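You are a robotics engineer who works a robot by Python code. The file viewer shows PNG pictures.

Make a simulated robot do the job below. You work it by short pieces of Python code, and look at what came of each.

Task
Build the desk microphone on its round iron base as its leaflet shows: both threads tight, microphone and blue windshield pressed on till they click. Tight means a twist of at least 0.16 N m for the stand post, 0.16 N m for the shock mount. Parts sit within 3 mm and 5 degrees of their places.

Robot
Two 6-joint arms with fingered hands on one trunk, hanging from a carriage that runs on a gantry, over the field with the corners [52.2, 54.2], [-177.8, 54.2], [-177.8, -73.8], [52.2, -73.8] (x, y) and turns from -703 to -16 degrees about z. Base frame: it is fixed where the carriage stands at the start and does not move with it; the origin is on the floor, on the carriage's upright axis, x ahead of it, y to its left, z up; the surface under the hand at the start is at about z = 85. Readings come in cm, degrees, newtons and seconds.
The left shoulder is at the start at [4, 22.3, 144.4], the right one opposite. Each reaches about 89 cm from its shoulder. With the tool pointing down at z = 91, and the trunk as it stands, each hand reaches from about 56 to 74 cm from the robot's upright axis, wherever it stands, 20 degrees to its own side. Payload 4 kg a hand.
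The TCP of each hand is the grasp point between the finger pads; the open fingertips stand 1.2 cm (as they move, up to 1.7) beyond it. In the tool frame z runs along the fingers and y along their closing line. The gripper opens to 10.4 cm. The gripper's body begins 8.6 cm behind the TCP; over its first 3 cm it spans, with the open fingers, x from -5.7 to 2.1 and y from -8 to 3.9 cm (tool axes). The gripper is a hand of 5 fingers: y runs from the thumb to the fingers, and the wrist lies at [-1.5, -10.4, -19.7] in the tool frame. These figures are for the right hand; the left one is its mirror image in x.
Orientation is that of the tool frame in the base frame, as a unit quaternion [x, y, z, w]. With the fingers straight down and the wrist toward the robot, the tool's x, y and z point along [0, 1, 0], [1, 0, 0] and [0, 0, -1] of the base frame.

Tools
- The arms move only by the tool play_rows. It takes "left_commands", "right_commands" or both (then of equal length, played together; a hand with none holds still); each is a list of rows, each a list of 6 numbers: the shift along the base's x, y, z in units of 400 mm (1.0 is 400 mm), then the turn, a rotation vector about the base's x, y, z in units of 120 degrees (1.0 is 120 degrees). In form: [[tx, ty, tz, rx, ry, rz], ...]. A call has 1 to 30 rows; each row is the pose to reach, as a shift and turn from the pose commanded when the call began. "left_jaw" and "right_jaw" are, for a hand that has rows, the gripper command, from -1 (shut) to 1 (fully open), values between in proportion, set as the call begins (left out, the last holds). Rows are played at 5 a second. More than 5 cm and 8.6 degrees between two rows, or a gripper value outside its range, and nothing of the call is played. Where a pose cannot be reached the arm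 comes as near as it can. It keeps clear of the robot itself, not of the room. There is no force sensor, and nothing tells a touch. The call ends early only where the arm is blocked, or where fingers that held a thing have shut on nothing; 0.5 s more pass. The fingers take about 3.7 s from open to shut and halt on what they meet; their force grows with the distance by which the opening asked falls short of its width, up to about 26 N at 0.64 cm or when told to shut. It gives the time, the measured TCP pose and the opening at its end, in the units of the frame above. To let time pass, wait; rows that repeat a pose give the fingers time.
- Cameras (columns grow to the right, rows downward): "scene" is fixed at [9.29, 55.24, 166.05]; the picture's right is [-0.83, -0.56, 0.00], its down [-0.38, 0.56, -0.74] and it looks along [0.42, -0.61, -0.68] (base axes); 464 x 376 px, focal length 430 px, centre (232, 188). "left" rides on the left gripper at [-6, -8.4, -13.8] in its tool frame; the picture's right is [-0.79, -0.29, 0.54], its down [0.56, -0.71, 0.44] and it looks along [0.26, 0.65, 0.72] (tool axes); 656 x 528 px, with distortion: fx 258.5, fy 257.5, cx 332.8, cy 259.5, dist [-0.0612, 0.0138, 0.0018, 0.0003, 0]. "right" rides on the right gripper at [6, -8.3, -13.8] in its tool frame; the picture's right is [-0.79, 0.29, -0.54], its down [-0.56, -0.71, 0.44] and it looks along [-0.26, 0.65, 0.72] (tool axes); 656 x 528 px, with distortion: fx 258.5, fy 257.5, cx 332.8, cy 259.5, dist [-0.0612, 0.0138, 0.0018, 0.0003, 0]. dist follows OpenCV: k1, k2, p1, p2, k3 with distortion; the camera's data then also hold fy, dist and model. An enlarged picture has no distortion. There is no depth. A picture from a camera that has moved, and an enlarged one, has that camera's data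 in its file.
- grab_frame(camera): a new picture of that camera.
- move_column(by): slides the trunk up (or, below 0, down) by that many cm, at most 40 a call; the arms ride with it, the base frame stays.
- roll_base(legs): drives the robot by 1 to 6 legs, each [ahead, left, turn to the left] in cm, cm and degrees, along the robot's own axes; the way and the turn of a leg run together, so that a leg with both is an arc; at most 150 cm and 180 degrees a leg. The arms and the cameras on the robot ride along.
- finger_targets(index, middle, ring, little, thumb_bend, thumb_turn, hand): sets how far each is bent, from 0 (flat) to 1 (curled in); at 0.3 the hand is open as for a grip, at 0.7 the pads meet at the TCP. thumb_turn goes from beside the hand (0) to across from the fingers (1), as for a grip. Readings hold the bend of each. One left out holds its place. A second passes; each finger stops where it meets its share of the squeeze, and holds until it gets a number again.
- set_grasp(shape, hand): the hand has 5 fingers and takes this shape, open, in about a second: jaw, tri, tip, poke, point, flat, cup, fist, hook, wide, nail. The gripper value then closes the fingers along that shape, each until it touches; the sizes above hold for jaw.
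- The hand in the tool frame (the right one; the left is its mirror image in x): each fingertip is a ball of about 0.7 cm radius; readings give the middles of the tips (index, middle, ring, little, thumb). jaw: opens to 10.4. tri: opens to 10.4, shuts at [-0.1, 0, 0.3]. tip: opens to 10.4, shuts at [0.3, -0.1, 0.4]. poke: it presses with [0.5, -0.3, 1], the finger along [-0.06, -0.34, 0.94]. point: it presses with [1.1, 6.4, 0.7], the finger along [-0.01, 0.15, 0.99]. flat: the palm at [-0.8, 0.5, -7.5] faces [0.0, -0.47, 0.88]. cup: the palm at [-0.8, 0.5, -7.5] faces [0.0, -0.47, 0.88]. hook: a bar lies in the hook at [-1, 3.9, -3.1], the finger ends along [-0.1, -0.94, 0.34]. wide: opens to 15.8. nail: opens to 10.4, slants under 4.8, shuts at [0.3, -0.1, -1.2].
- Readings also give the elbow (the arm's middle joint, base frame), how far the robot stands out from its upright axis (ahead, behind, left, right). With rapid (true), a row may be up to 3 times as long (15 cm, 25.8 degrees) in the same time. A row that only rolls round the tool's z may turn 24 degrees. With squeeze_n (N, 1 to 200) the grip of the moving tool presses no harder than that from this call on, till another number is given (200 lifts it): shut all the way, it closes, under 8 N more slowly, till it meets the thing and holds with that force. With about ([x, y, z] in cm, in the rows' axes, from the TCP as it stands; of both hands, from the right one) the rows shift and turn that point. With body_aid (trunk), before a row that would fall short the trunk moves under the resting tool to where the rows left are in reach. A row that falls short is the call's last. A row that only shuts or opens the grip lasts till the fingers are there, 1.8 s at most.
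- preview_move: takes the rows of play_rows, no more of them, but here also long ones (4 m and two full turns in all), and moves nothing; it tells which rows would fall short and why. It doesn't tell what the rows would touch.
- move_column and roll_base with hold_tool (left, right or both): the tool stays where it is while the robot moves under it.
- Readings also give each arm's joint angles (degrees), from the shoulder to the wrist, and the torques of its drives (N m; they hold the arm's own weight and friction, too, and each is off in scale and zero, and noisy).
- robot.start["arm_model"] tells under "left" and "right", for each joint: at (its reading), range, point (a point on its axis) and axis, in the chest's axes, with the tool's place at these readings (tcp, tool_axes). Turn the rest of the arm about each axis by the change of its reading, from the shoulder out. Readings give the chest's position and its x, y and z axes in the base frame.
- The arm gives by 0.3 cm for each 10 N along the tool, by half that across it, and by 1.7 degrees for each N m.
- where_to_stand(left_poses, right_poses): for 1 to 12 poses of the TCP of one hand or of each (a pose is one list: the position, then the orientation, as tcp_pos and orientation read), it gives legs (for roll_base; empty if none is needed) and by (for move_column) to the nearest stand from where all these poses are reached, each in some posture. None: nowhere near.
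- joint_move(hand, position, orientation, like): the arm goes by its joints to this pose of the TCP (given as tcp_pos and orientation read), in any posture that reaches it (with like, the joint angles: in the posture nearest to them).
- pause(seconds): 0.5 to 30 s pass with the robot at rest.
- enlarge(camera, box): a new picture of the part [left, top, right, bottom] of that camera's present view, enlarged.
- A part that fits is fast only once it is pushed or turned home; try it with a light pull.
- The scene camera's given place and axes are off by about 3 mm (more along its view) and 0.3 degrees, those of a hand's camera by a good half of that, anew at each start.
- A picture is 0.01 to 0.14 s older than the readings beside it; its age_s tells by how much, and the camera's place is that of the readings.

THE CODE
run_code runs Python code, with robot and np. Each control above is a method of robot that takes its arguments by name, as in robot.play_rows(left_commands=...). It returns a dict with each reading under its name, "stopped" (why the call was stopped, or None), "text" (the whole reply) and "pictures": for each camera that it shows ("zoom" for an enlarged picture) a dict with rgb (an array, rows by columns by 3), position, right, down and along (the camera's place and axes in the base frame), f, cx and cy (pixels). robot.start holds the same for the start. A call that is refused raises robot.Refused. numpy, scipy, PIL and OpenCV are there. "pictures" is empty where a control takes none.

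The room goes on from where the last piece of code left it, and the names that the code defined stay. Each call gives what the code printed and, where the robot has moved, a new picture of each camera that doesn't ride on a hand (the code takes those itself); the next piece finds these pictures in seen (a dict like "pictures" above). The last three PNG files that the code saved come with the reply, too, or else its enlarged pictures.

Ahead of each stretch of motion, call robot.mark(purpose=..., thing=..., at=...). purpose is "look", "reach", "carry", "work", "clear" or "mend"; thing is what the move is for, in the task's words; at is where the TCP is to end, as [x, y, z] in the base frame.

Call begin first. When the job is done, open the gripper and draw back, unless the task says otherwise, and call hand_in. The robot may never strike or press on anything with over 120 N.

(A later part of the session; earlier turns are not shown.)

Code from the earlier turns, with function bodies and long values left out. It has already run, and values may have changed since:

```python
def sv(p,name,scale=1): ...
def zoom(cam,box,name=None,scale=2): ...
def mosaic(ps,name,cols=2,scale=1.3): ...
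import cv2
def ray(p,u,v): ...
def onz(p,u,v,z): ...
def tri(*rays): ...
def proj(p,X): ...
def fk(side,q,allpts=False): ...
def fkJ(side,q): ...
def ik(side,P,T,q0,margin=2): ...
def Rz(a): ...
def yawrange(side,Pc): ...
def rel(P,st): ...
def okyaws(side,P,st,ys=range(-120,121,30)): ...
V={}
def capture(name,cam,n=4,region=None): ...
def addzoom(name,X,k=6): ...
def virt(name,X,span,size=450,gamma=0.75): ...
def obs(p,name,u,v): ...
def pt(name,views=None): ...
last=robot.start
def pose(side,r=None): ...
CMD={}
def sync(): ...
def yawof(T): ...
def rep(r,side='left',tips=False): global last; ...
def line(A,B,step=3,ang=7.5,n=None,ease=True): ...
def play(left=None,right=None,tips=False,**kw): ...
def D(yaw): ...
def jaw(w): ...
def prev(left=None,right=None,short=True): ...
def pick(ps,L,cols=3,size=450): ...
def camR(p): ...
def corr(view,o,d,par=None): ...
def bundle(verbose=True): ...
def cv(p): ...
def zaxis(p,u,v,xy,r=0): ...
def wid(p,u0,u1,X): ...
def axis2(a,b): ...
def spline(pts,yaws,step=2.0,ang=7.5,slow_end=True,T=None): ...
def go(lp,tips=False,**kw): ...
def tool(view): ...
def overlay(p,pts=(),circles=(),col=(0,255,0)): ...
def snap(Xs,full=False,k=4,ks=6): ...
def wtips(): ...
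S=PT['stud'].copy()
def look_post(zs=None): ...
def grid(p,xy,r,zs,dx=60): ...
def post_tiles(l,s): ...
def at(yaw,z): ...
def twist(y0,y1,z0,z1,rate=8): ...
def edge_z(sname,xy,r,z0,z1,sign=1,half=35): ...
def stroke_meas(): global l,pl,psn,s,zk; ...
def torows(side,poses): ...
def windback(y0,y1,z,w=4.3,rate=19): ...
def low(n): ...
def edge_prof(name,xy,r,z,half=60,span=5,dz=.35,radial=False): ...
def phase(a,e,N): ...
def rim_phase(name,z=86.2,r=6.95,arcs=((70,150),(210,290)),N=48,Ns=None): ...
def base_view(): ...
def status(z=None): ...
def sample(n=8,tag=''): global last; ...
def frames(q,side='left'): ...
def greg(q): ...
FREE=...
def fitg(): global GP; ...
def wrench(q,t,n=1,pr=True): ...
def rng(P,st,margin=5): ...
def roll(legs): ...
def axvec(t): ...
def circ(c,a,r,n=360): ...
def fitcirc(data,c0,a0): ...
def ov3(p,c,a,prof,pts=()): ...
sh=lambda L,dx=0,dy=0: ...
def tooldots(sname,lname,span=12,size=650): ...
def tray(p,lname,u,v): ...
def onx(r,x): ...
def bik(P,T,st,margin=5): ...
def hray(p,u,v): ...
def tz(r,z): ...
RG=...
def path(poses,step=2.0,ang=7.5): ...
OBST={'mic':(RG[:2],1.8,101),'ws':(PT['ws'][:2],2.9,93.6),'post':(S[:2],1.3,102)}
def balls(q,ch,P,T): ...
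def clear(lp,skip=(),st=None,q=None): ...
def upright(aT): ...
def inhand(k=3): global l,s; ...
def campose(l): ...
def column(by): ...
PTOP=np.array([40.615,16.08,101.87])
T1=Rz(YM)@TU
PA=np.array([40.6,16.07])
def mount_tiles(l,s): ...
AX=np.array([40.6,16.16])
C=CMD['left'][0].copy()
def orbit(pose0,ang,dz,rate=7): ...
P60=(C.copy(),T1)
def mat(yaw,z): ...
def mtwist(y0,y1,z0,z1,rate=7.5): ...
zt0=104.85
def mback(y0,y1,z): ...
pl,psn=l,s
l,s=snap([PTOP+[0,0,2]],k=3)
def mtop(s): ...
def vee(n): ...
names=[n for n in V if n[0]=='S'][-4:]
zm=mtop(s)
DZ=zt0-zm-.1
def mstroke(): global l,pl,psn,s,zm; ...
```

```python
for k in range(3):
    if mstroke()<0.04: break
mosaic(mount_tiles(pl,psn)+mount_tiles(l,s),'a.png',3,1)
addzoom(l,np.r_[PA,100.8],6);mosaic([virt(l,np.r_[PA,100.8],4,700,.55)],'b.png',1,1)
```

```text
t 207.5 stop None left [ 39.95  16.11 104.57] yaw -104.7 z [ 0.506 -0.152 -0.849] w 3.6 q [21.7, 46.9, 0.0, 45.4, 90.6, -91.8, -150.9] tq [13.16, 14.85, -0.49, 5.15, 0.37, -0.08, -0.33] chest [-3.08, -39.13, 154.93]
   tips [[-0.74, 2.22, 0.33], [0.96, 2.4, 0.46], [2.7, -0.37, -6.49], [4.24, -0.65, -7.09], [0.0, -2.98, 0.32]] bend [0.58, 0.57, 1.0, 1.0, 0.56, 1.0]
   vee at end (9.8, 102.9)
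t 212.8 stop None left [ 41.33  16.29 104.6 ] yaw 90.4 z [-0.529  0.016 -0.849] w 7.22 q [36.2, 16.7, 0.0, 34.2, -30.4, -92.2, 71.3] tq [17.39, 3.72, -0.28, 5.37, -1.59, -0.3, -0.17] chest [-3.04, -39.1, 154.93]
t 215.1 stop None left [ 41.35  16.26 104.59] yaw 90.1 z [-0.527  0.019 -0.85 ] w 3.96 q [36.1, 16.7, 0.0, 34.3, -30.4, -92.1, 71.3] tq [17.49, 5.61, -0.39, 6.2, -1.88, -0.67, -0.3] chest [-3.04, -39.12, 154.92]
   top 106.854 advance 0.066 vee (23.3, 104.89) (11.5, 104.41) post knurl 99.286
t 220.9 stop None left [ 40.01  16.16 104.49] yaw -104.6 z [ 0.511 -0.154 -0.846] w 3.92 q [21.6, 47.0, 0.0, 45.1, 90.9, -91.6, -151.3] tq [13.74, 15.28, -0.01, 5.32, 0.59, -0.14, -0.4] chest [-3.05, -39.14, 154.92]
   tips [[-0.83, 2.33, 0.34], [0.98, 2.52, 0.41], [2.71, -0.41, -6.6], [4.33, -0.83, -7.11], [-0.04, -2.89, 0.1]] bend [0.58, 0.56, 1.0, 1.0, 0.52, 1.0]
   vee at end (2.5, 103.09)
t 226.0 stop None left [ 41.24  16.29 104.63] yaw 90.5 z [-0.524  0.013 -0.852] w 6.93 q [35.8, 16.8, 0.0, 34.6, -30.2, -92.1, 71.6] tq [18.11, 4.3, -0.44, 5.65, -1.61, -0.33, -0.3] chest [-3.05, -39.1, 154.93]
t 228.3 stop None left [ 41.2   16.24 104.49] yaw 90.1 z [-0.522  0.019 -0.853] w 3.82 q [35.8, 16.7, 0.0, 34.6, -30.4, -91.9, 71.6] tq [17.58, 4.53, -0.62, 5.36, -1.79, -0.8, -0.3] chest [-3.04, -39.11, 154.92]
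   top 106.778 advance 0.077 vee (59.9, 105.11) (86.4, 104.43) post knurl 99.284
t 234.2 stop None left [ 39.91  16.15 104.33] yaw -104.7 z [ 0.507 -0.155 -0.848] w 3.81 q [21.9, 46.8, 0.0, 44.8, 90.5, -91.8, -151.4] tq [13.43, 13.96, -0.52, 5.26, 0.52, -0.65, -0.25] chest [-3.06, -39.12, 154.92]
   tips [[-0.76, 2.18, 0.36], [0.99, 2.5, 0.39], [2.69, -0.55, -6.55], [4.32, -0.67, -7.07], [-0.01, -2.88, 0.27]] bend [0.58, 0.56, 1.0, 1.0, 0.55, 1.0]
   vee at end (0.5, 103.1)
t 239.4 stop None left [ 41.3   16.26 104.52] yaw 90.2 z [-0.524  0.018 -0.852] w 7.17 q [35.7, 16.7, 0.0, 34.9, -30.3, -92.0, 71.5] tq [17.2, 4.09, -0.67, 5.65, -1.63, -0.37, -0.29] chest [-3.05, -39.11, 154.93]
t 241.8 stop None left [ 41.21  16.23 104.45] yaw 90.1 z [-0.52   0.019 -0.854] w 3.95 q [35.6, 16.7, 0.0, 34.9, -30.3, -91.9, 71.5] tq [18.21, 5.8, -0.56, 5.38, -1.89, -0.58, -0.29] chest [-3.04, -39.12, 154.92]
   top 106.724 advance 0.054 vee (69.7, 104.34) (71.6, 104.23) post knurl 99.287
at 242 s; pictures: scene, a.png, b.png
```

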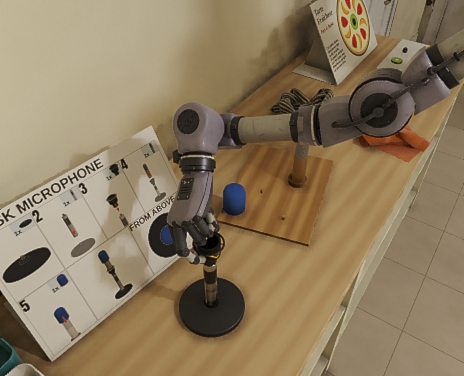

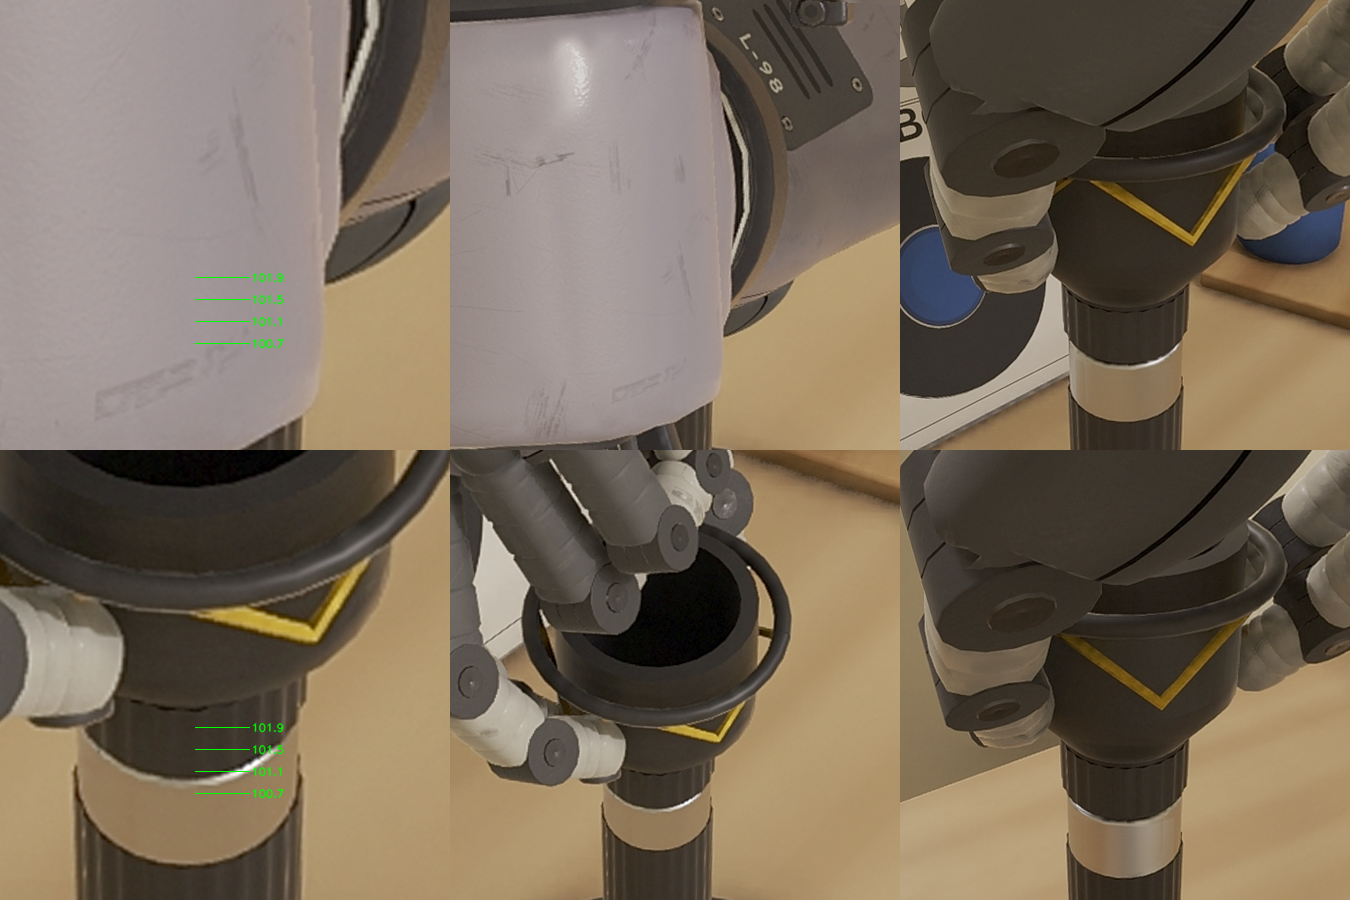

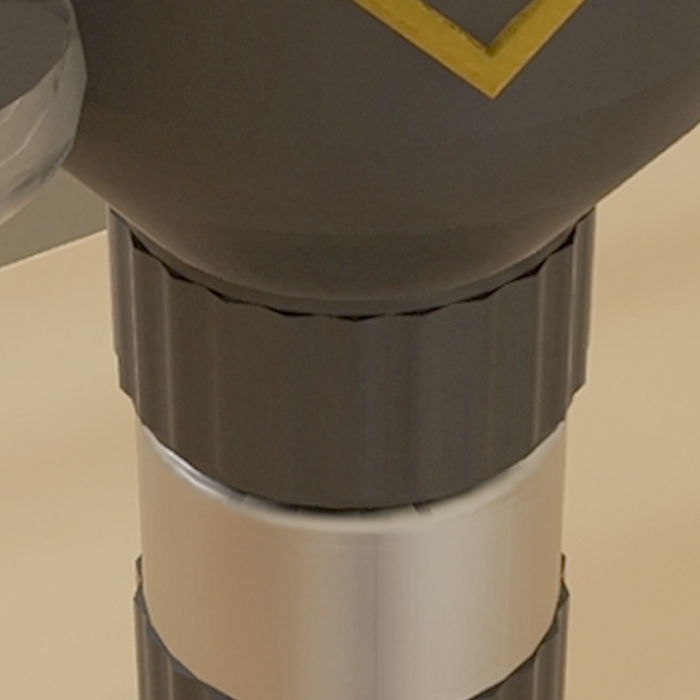

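```python
z=zm+DZ;go(mtwist(90,-105,z-.02,z-.12),tips=True);wrench(last['left_joint angles'],last['left_joint torques'])
l,s=snap([PTOP+[0,0,2]],k=3);pl,psn=l,s
mback(-105,90,z-.1);play([CMD['left']],left_jaw=-1,squeeze_n=22,tips=True)
l,s=snap([PTOP+[0,0,2]],k=3);z1=mtop(s);print(zm-z1,vee(s),vee(l));zm=z1
mosaic(mount_tiles(pl,psn)+mount_tiles(l,s),'a.png',3,1)
addzoom(l,np.r_[PA,100.8],6);mosaic([virt(l,np.r_[PA,100.8],4,700,.55)],'b.png',1,1)
def lower_status():
    b=base_view();addzoom(b,S+[0,0,5]);a,e=edge_prof(b,S,1.28,95.31);print('   post phase',phase(a,e,24),'low %.3f'%low(b),end=' ');V[b]['tiles'].pop();print('rim',rim_phase(b),rim_phase(b,z=85.2,arcs=((-50,50),)))
lower_status()
```

```text
t 247.7 stop None left [ 40.12  16.04 104.3 ] yaw -104.8 z [ 0.506 -0.153 -0.849] w 3.8 q [22.1, 46.6, 0.0, 44.6, 90.1, -91.8, -151.6] tq [13.96, 13.51, -0.71, 5.03, 0.76, -0.77, -0.26] chest [-3.06, -39.1, 154.92]
   tips [[-0.83, 2.33, 0.42], [1.03, 2.51, 0.35], [2.72, -0.37, -6.51], [4.26, -0.73, -7.11], [-0.04, -2.84, 0.22]] bend [0.58, 0.56, 1.0, 1.0, 0.54, 1.0]
   F [-0.7 -1.6  4.6] F tool [ 2.2  1.8 -4. ] M [-0.079 -0.24   0.01 ] sd Mz 0.141
t 253.3 stop None left [ 41.41  16.3  104.42] yaw 90.0 z [-0.524  0.023 -0.852] w 7.22 q [36.1, 16.7, 0.0, 33.9, -30.5, -91.4, 71.7] tq [18.17, 3.95, -0.44, 5.65, -1.57, -0.31, -0.24] chest [-3.04, -39.11, 154.93]
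t 255.8 stop None left [ 41.35  16.36 104.27] yaw 90.0 z [-0.524  0.023 -0.852] w 3.48 q [36.0, 16.6, 0.0, 33.8, -30.6, -91.3, 71.7] tq [18.36, 5.23, -0.68, 5.22, -1.74, -0.94, -0.27] chest [-3.03, -39.1, 154.92]
   tips [[-0.71, 2.23, 0.4], [0.98, 2.38, 0.4], [2.67, -0.65, -6.07], [4.19, -0.89, -6.61], [-0.02, -2.87, 0.32]] bend [0.59, 0.57, 0.99, 0.99, 0.57, 1.0]
0.07209948827981805 (56.1, 104.26) (57.5, 104.26)
   post phase (15.0, 0.0304) low 89.155 rim [(7.31, 0.0064), (0.36, 0.0049)] [(0.98, 0.0086)]
at 256 s; pictures: scene, a.png, b.png
```

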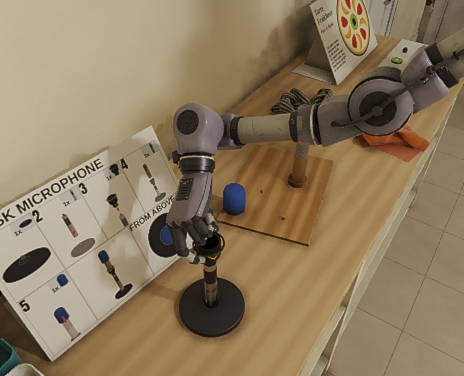

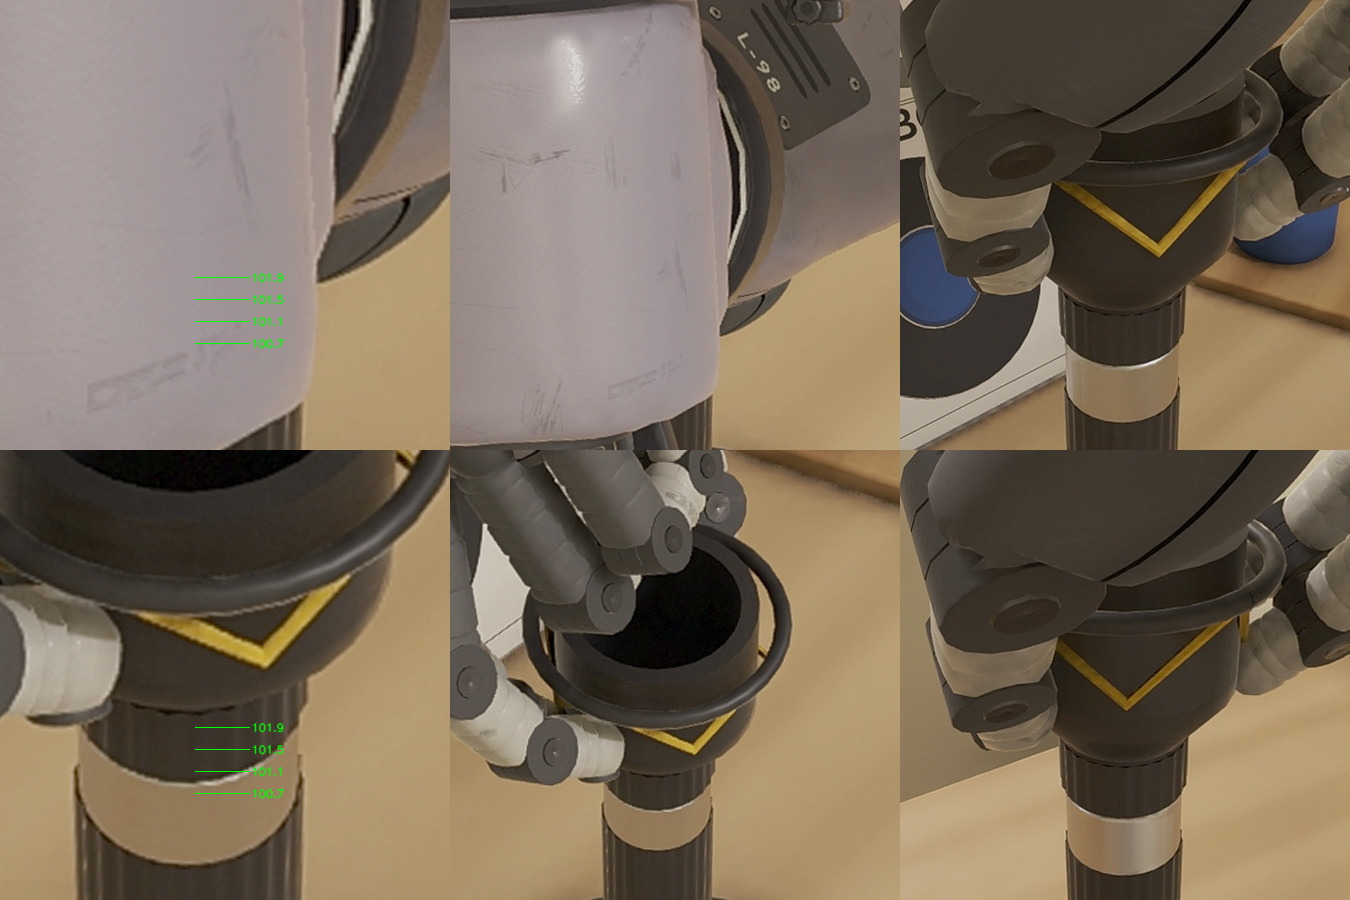

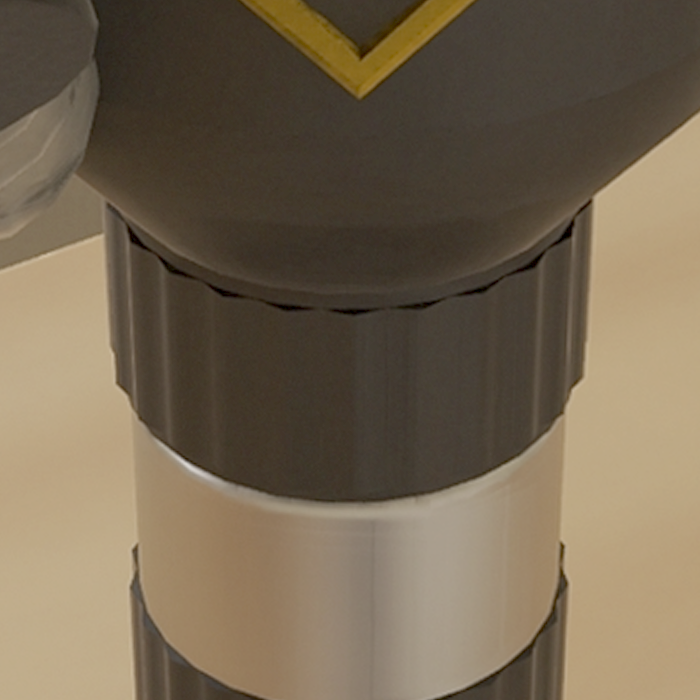

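```python
def vee(n):
    p=virt(n,np.r_[PA,104.4],6,500,gamma=1);q=cv(p);im=p['rgb'].astype(float)
    m=(im[...,0]>50)&(im[...,2]<.28*im[...,0])&(im[...,1]>.66*im[...,0]);m=cv2.morphologyEx(m.astype(np.uint8),cv2.MORPH_OPEN,np.ones((3,3),np.uint8))
    m[:,:110]=0;m[:,390:]=0;ys,xs=np.nonzero(m)
    if len(ys)<30: return None
    k=ys>ys.max()-4;o,d=ray(q,xs[k].mean()+.5,ys.max()+1);e=o[:2]-PA;a=d[:2]@d[:2];b=e@d[:2];disc=b*b-a*(e@e-2.42**2)
    if disc<0: return None
    X=o+d*(-b-np.sqrt(disc))/a;return round(float(np.degrees(np.arctan2(X[1]-PA[1],X[0]-PA[0]))%90),1),round(float(X[2]),2)
def mstat():
    global l,s,pl,psn
    pl,psn=l,s;l,s=snap([PTOP+[0,0,2]],k=3);y=yawof(pose('left')[1]);v=vee(l)
    print('   top %.3f'%mtop(s),'vee',vee(s),v,'vee-hand',None if v is None else round((v[0]-y)%90,1));lower_status()
    mosaic(mount_tiles(pl,psn)+mount_tiles(l,s),'a.png',3,1)
FREE.append(([35.9,16.7,0,34.5,-30.35,-92.1,71.4],np.mean([[17.09,4.56,-0.71,5.79,-1.62,-0.42,-0.23],[17.58,5.1,-0.1,6.4,-1.54,-0.31,-0.26],[17.39,3.72,-0.28,5.37,-1.59,-0.3,-0.17],[18.11,4.3,-0.44,5.65,-1.61,-0.33,-0.3],[17.2,4.09,-0.67,5.65,-1.63,-0.37,-0.29],[18.17,3.95,-0.44,5.65,-1.57,-0.31,-0.24]],0),6));fitg()
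z=CMD['left'][0][2]
go(mtwist(90,-20,z-.03,z-.3),tips=True);wrench(last['left_joint angles'],last['left_joint torques']);mstat()
```

```text
resid/sd [[-1.5  1.  -0.8 -0.5  0.8  0.6]
 [ 0.5 -0.3 -0.3  0.4  0.5 -0. ]
 [ 2.4 -1.6 -0.4 -1.6 -1.1  0.3]
 [-2.7  0.6  2.4  0.1  1.6  1.8]
 [ 0.8  0.1  0.3  0.7  0.2 -0.9]
 [-0.6 -1.   0.6  0.3 -1.2 -0.4]
 [-0.8 -0.4  0.9 -1.7 -0.9 -0.4]
 [ 0.5  0.4  0.5  0.2  0.9 -0.1]
 [ 0.1 -1.3  0.1 -0.2 -0.7 -0.4]
 [ 0.5  2.4  2.1  0.8 -1.5 -2.3]
 [ 1.2  0.2 -2.5  0.2 -0.2  0.7]
 [ 1.2 -0.3 -2.6  0.3 -0.6  0.4]] scale [ 0.012  0.016 -0.034  0.009  0.027 -0.007] zero [-0.278 -2.451  0.057 -0.083  0.041 -0.298]
t 259.5 stop None left [ 40.57  15.38 104.3 ] yaw -19.3 z [ 0.202  0.49  -0.848] w 3.27 q [-15.2, 37.7, 0.0, 93.9, 13.4, -32.8, -13.3] tq [4.93, 9.62, -0.9, 3.55, -1.16, 0.55, -0.42] chest [-3.03, -39.11, 154.93]
   tips [[-0.7, 2.1, 0.38], [0.98, 2.38, 0.4], [2.72, -0.58, -6.6], [4.27, -0.61, -7.1], [-0.07, -2.9, 0.28]] bend [0.59, 0.57, 1.0, 1.0, 0.57, 1.0]
   F [ 0.9  3.8 -4.2] F tool [ 1.  -0.6  5.6] M [-0.035 -0.162 -0.227] sd Mz 0.144
   top 106.617 vee (39.3, 104.2) (41.6, 104.29) vee-hand 60.9
   post phase (14.48, 0.0274) low 89.152 rim [(7.49, 0.006), (0.22, 0.005)] [(2.63, 0.0074)]
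at 260 s; pictures: scene, a.png
```

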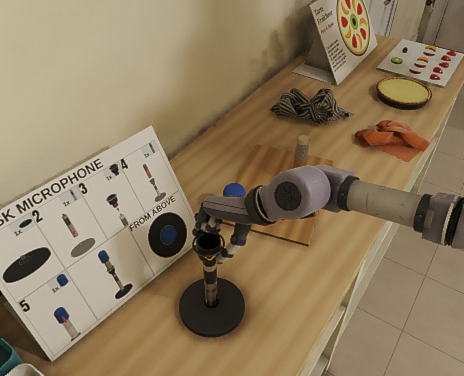

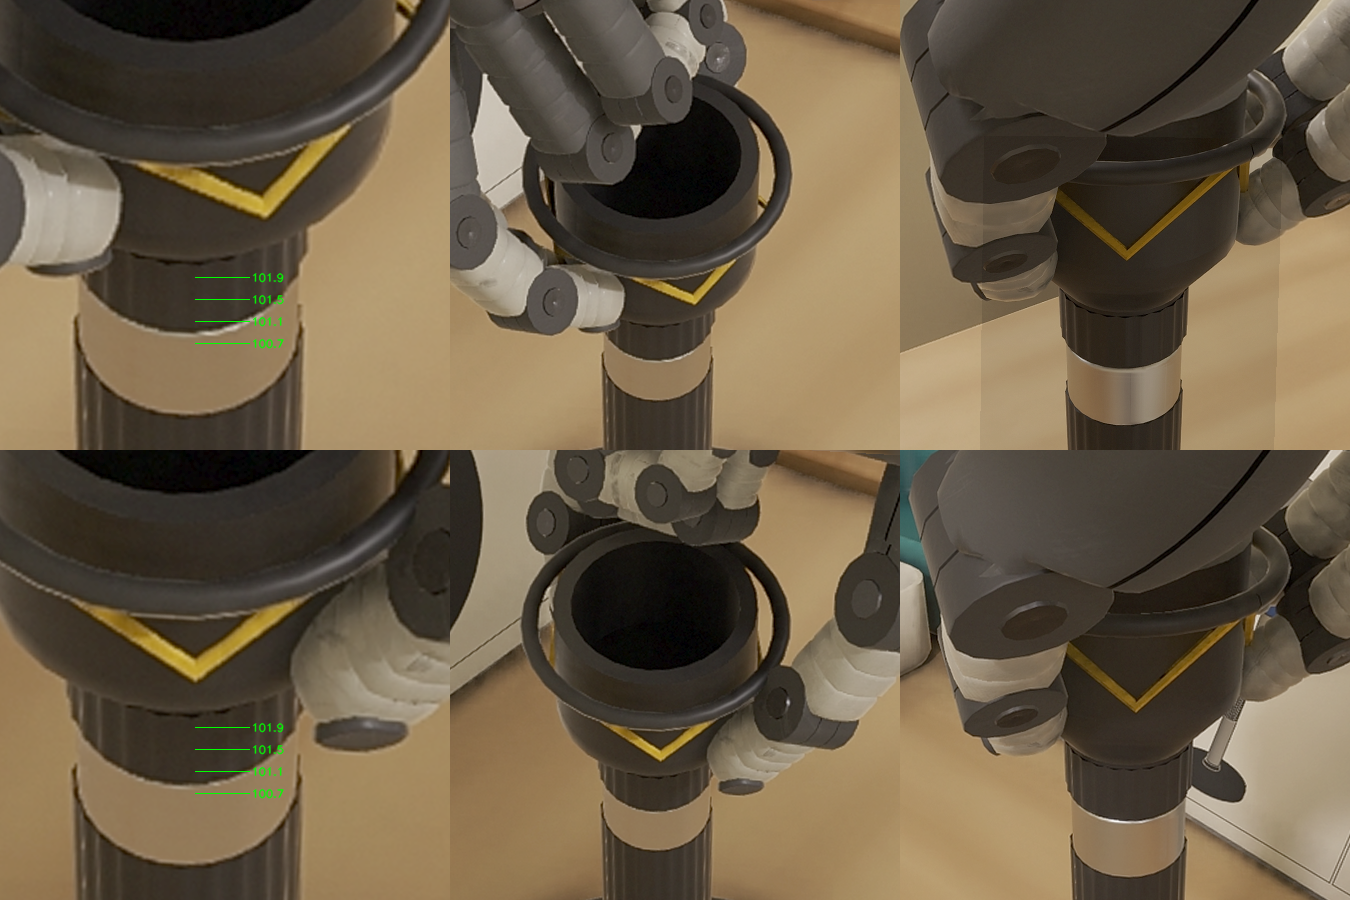

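```python
m0=sample(6,'before');wrench(*m0[1:])
z=CMD['left'][0][2]
go(mtwist(-20,-42,z,z-.02,4),tips=True);wrench(last['left_joint angles'],last['left_joint torques']);mstat()
```

```text
before tq [ 5.158  9.378 -0.637  3.902 -1.075  0.503 -0.398] sd [0.183 0.274 0.223 0.323 0.052 0.04  0.013]
   F [ 0.7  2.8 -3.5] F tool [ 0.5 -0.4  4.5] M [-0.055 -0.006 -0.207] sd Mz 0.094
t 263.7 stop None left [ 40.43  15.39 104.16] yaw -41.1 z [ 0.363  0.382 -0.85 ] w 3.27 q [-18.1, 48.7, 0.0, 94.1, 54.3, -26.4, -53.4] tq [5.81, 12.07, -0.46, 2.66, -1.17, 0.85, -0.54] chest [-3.06, -39.11, 154.92]
   tips [[-0.7, 2.1, 0.38], [0.98, 2.38, 0.4], [2.72, -0.58, -6.6], [4.27, -0.61, -7.1], [-0.07, -2.9, 0.28]] bend [0.59, 0.57, 1.0, 1.0, 0.57, 1.0]
   F [ 3.2  4.1 -4.7] F tool [ 1.9 -0.4  6.8] M [-0.159  0.042 -0.424] sd Mz 0.162
   top 106.601 vee (22.1, 104.19) (18.9, 104.28) vee-hand 60.0
   post phase (14.2, 0.0279) low 89.151 rim [(7.3, 0.0065), (0.3, 0.0041)] [(0.87, 0.0102)]
at 264 s; pictures: scene, a.png
```

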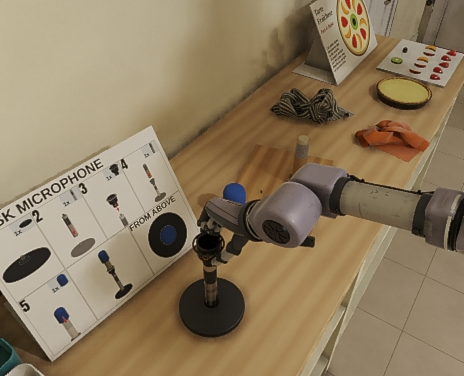

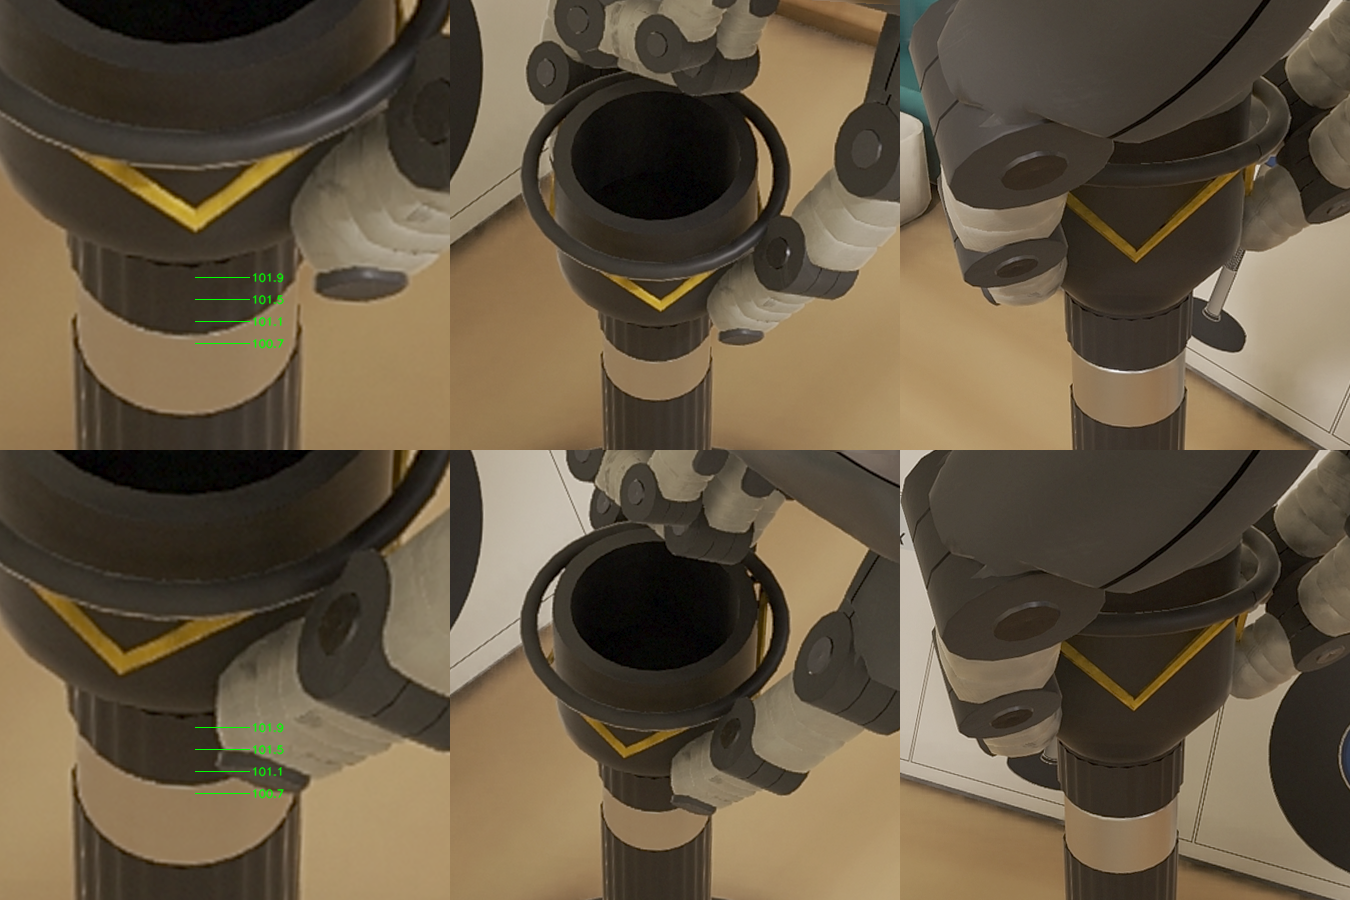

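```python
z=CMD['left'][0][2]
go(mtwist(-42,-54,z,z-.02,3.5),tips=True);m1=sample(6,'after');wrench(*m1[1:]);mstat()
```

```text
t 265.1 stop None left [ 40.05  15.37 104.17] yaw -52.9 z [ 0.43   0.303 -0.851] w 3.3 q [-16.9, 54.2, 0.0, 90.9, 81.7, -30.0, -81.8] tq [7.3, 13.39, -0.59, 1.44, -1.29, 1.19, -0.83] chest [-3.08, -39.12, 154.92]
   tips [[-0.7, 2.1, 0.38], [1.03, 2.48, 0.52], [2.72, -0.58, -6.6], [4.27, -0.61, -7.1], [-0.3, -2.6, 0.2]] bend [0.59, 0.56, 1.0, 1.0, 0.57, 0.99]
after tq [ 8.207 13.368 -0.498  2.638 -1.062  1.358 -0.753] sd [1.042 0.216 0.123 1.14  0.268 0.156 0.06 ]
   F [ 8.3  5.4 -6.5] F tool [ 5.   0.5 10.8] M [-0.582  0.012 -0.971] sd Mz 0.101
   top 106.333 vee (14.0, 103.78) (10.6, 104.52) vee-hand 63.8
   post phase (9.7, 0.0222) low 89.032 rim [(2.41, 0.0047), (6.87, 0.0067)] [(0.89, 0.0105)]
at 268 s; pictures: scene, a.png
```

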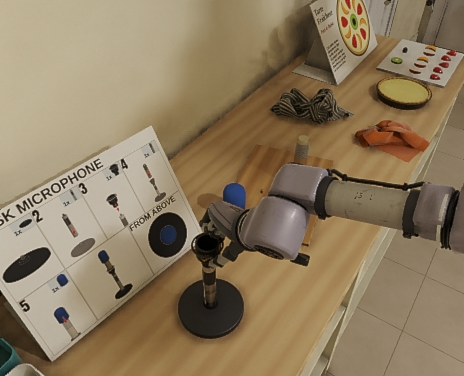

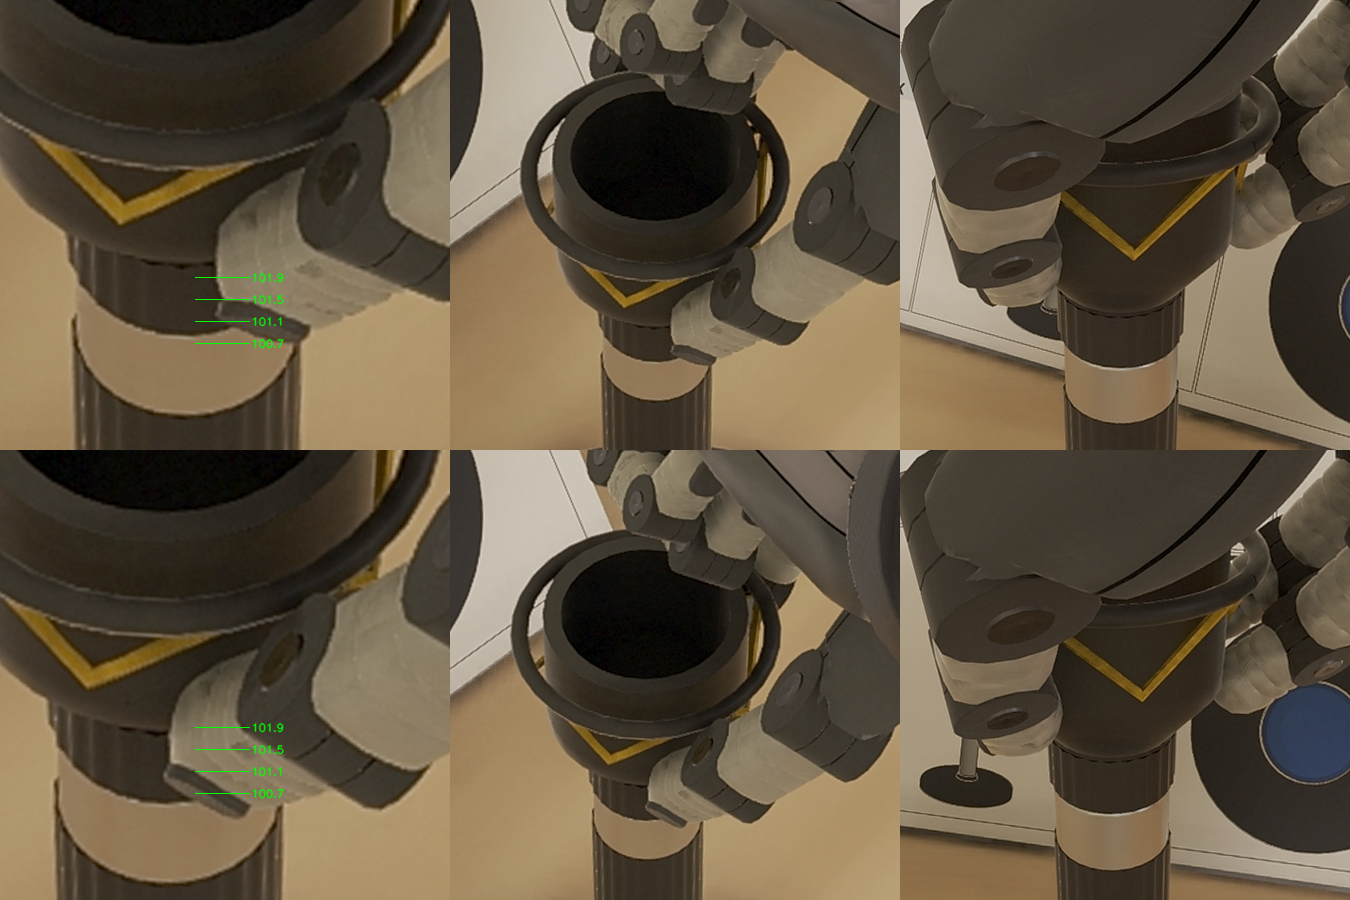

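```python
robot.mark(purpose='clear',thing='shock mount',at=[40.3,15.5,111])
play([CMD['left']],left_jaw=jaw(7.6),tips=True)
m2=sample(5,'free');w0=wrench(*m2[1:]);w1=wrench(*m1[1:]);dw=w1-w0
r=(np.r_[AX,0]-np.r_[CMD['left'][0][:2],0])/100;print('twist about the post axis',(dw[3:]-np.cross(r,dw[:3]))[2],'force',dw[:3])
FREE.append(m2[1:]);mstat()
```

```text
t 269.3 stop None left [ 40.4   15.51 104.05] yaw -53.9 z [ 0.435  0.293 -0.852] w 7.74 q [-16.0, 54.1, 0.0, 89.9, 83.7, -30.9, -84.5] tq [6.54, 13.14, -0.66, 2.94, -0.58, 0.72, -0.24] chest [-3.04, -39.1, 154.93]
   tips [[-0.99, 4.41, 0.45], [1.05, 4.53, 0.44], [2.66, -0.71, -5.63], [4.21, -1.0, -6.21], [0.0, -4.61, 0.24]] bend [0.41, 0.41, 0.95, 0.96, 0.4, 0.99]
free tq [ 6.474 12.862 -0.514  3.388 -0.564  0.74  -0.224] sd [0.206 0.293 0.27  0.313 0.032 0.042 0.031]
   F [ 0.1  0.9 -0.5] F tool [ 0.3 -0.7  0.8] M [-0.171 -0.007 -0.108] sd Mz 0.104
   F [ 8.3  5.4 -6.5] F tool [ 5.   0.5 10.8] M [-0.582  0.012 -0.971] sd Mz 0.101
twist about the post axis -0.8365947261775938 force [ 8.173  4.486 -6.029]
   top 106.300 vee (14.3, 103.75) (7.5, 104.43) vee-hand 61.4
   post phase (9.96, 0.0078) low 88.991 rim [(2.38, 0.005), (6.88, 0.0062)] [(1.02, 0.0116)]
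at 271 s; pictures: scene, a.png
```

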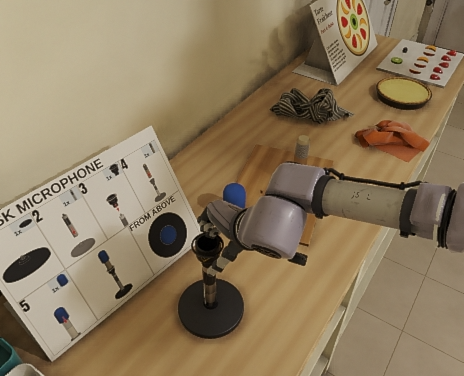

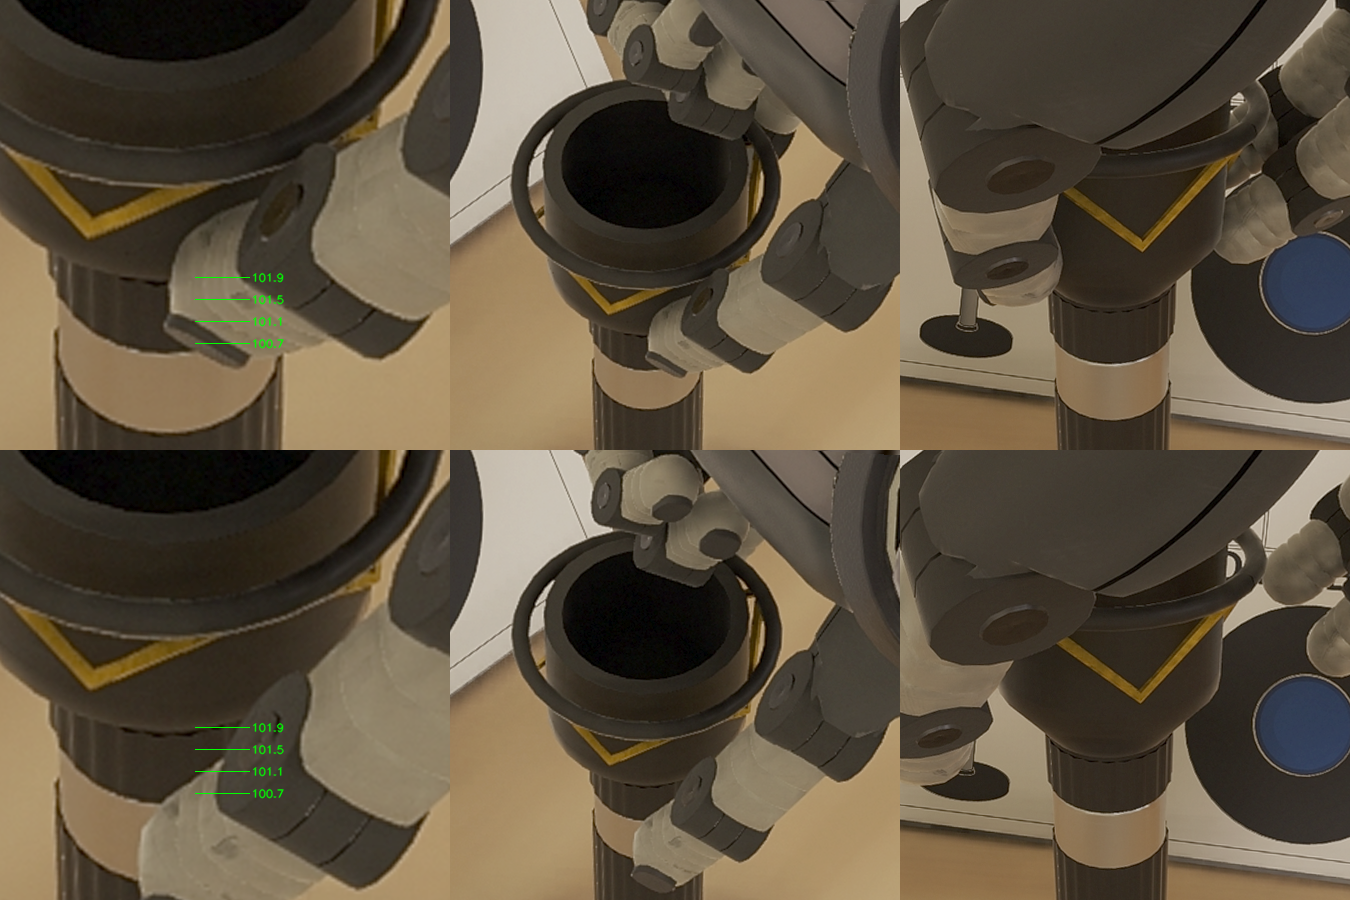

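```python
p=virt([n for n in V if n[0]=='S' and n[1:].isdigit() and 'L'+n[1:] in V and 'cmd' in V['L'+n[1:]] and abs(V['L'+n[1:]]['cmd'][0][2]-91.34)<.2][0],RG+[0,0,8],20,650)
MIC2=onz(cv(p),955.5-650,808-650,100.94);print('mic in holder',MIC2,RG)
MIC2=np.r_[(MIC2[:2]*2+RG[:2])/3,100.94]
robot.mark(purpose='reach',thing='microphone',at=[float(MIC2[0]),float(MIC2[1]),99.1])
C,TC=CMD['left'];YG=-78
lp=path([(C,TC),(C+[0,0,6],TC),((42,0,112),D(-65)),(MIC2+[0,3,7],D(YG)),(MIC2+[0,0,3.5],D(YG))],step=2.6)
print(len(lp));OBST['post']=(S[:2],3,106.6);clear(lp[4:]);prev(lp+[(MIC2-[0,0,1.9],D(YG))])
go(lp,left_jaw=jaw(7.0));FREE.append((last['left_joint angles'],last['left_joint torques'],1))
l,s=snap([MIC2-[0,0,3]],k=3);addzoom(s,PTOP);addzoom(s,S+[0,0,1]);print('cam-based',campose(l)[0],'cmd',CMD['left'][0])
ps=[virt(l,MIC2,8),virt(s,MIC2,8),virt(s,np.r_[PA,106],8),virt(s,np.r_[PA,98],8),virt(s,np.r_[PA,88.5],8,gamma=.5),virt('S35',np.r_[PA,98],8)];mosaic(ps,'a.png',3,1)
```

```text
mic in holder [ 43.781 -28.773 100.94 ] [ 43.892 -28.681  87.315]
22
clear {'mic': (2.4, 17, 'ftip'), 'ws': (16.7, 17, 'ttip'), 'post': (3.6, 0, 'ttip')} ik err 0.02 q end [ 13. -10.   0.  92.  26. -95. -72.]
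every row is in reach
t 276.1 stop None left [ 44.03 -28.82 104.51] yaw -77.5 z [ 0.004 -0.004 -1.   ] w 7.09 q [13.0, -10.2, 0.0, 92.1, 26.1, -94.8, -71.3] tq [13.25, -6.39, -0.37, 6.51, -0.26, 0.27, -0.3] chest [-3.04, -39.11, 154.93]
cam-based [ 43.907 -28.966 104.537] cmd [ 43.818 -28.742 104.44 ]
at 276 s; pictures: scene, a.png
```

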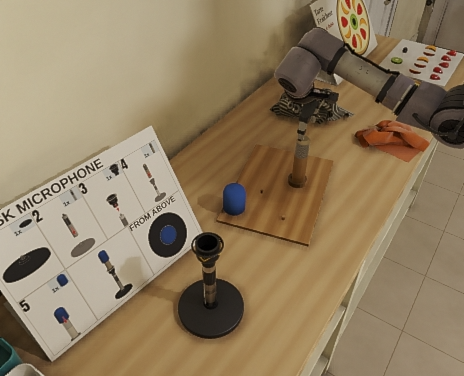

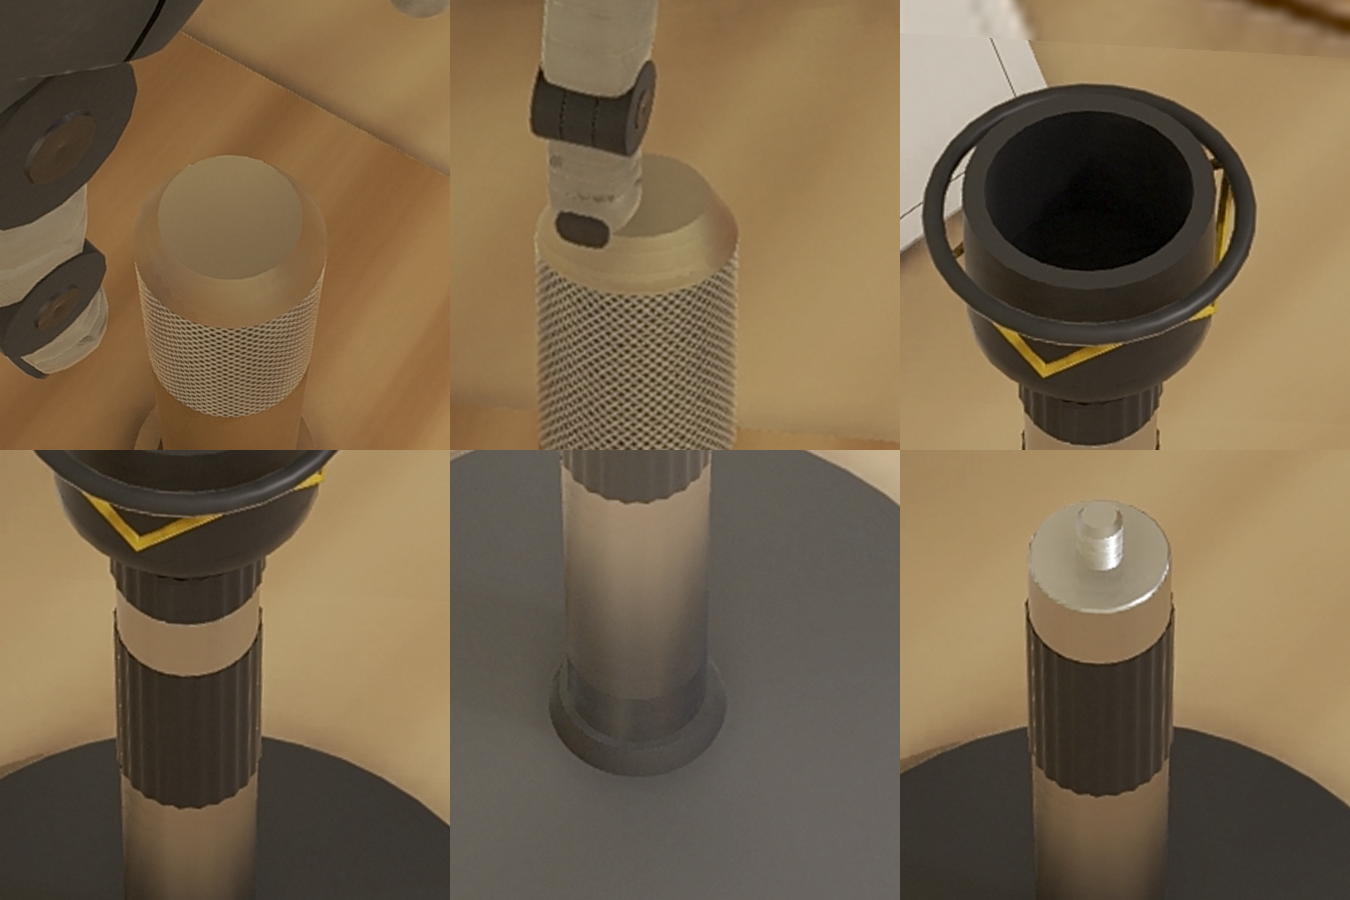

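```python
MT=onz(cv(ps[2]),1089-900,191,106.55);bs=onz(cv(ps[4]),638-450,776-450,87.15);h=cv(ps[4])['position'][:2]-bs[:2];h/=np.linalg.norm(h);print('mount top',MT,'boss',bs[:2]-1.59*h)
print('mic in tool',tz(hray(ps[0],230.5,217.5),3.58),'world',onz(cv(ps[0]),230.5,217.5,100.94),onz(cv(ps[1]),637-450,196,100.94))
CMD['left']=(CMD['left'][0]+[.13,-.13,.06],Rz(.3)@CMD['left'][1])
G=np.r_[MIC2[:2],99.0]-D(YG)@[.05,0,0]
go([(G+[0,0,z],D(YG)) for z in (4.9,3.8,2.7,1.8,1.0,.45,.12,0)],tips=True)
l,s=snap([MIC2-[0,0,2]],k=3);cs=[(MIC2,1.3),(MIC2-[0,0,.87],1.8)]
ps=[virt(l,MIC2-[0,0,2],10,600),virt(s,MIC2,12,600)];mosaic([overlay(p,wtips(),cs) for p in ps],'b.png',2,1)
```

```text
mount top [ 40.627  16.4   106.55 ] boss [40.61  16.447]
mic in tool [ 0.087 -0.057  3.58 ] world [ 43.99  -28.914 100.94 ] [ 43.774 -28.749 100.94 ]
t 278.0 stop None left [ 43.75 -28.61  98.99] yaw -78.0 z [ 0.002 -0.004 -1.   ] w 7.09 q [12.9, -8.6, 0.0, 82.3, 27.7, -86.4, -76.3] tq [12.46, -4.73, -0.55, 6.56, 0.01, 0.32, -0.31] chest [-3.04, -39.1, 154.93]
   tips [[-0.84, 4.23, 0.43], [0.99, 4.24, 0.48], [2.6, -0.74, -5.45], [4.21, -1.0, -6.21], [-0.09, -4.31, 0.31]] bend [0.43, 0.43, 0.95, 0.96, 0.42, 0.99]
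at 278 s; pictures: scene, b.png
```

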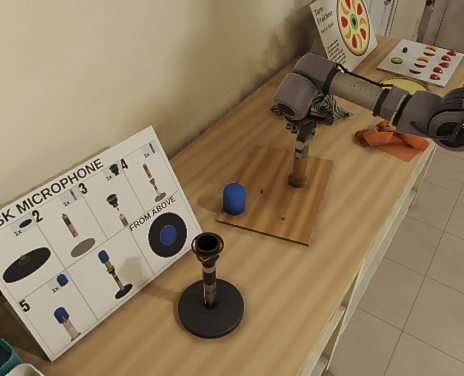

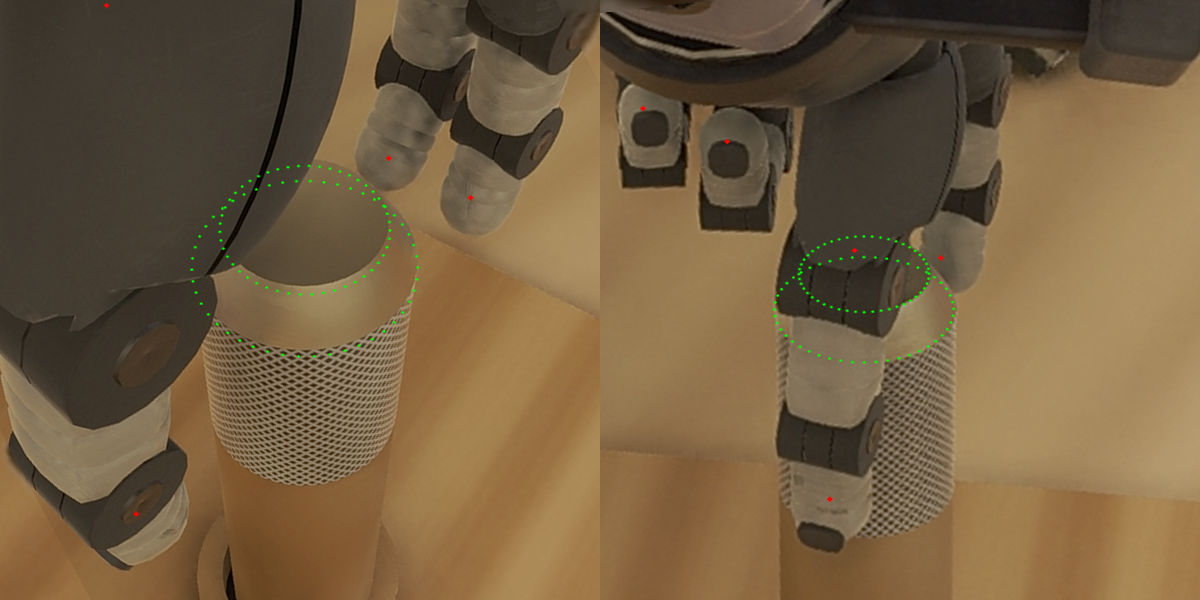

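```python
PA=np.array([40.62,16.41]);MT=np.r_[PA,106.55]
G=CMD['left'][0].copy();YP=55;H=np.r_[PA,121.1]-D(YP)@[.08,0,0]
lp=[(G+[0,0,z],D(YG)) for z in (.3,1.0,2.0)]+spline([G+[0,0,2],G+[0,1,5],(43,-12,111),(41.3,6,120.5),H+[0,-2,.6],H],[YG,YG+4,-10,45,YP,YP],step=2.6,ang=7.2)
print(len(lp));clear(lp,('mic',));prev(lp+[(H-[0,0,k],D(YP)) for k in (5,)] if len(lp)<30 else lp)
play([CMD['left']],left_jaw=-1,squeeze_n=200,tips=True)
assert 2.2<last['left_gripper_width']<3.8
robot.mark(purpose='carry',thing='microphone',at=[float(PA[0]),float(PA[1]),116.8])
go(lp,tips=True)
l,s=snap([MT+[0,0,1.5],MT+[0,0,13]],k=4)
Pt,Tt=pose('left');ps=[virt(l,MT+[0,0,1],7,650,gamma=.7),virt(s,MT+[0,0,1.5],7,650,gamma=.7),virt(l,Pt+[0,0,1.2],6,650),virt(s,Pt+[0,0,-6],17,650)]
mosaic(ps,'b.png',2,1)
```

```text
27
clear {'ws': (14.3, 0, 'ttip'), 'post': (12.5, 22, 'ftip')} ik err 0.02 q end [ -5.  53.   0. 112.  19. -87.  71.]
every row is in reach
t 280.5 stop None left [ 43.72 -28.62  98.95] yaw -78.0 z [ 0.002 -0.004 -1.   ] w 2.55 q [12.9, -8.6, 0.0, 82.3, 27.7, -86.3, -76.3] tq [14.09, -5.24, -0.56, 7.27, -0.14, 0.23, -0.21] chest [-3.05, -39.11, 154.93]
   tips [[-0.59, 1.93, 0.31], [1.01, 1.93, 0.25], [2.56, -0.69, -6.15], [4.1, -0.91, -6.65], [-0.05, -2.44, 0.28]] bend [0.61, 0.61, 0.99, 0.99, 0.57, 1.0]
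t 286.4 stop None left [ 40.67  16.54 120.98] yaw 55.0 z [-0.003  0.003 -1.   ] w 2.33 q [-4.7, 53.7, 0.0, 112.3, 19.0, -86.9, 71.1] tq [9.09, 13.61, -0.24, 4.65, -1.96, 0.46, -0.22] chest [-3.05, -39.11, 154.93]
   tips [[-0.59, 1.93, 0.31], [0.92, 1.9, 0.44], [2.77, -0.45, -6.6], [4.36, -0.67, -7.04], [-0.1, -2.34, 0.29]] bend [0.61, 0.61, 1.0, 1.0, 0.57, 1.0]
at 286 s; pictures: scene, b.png
```

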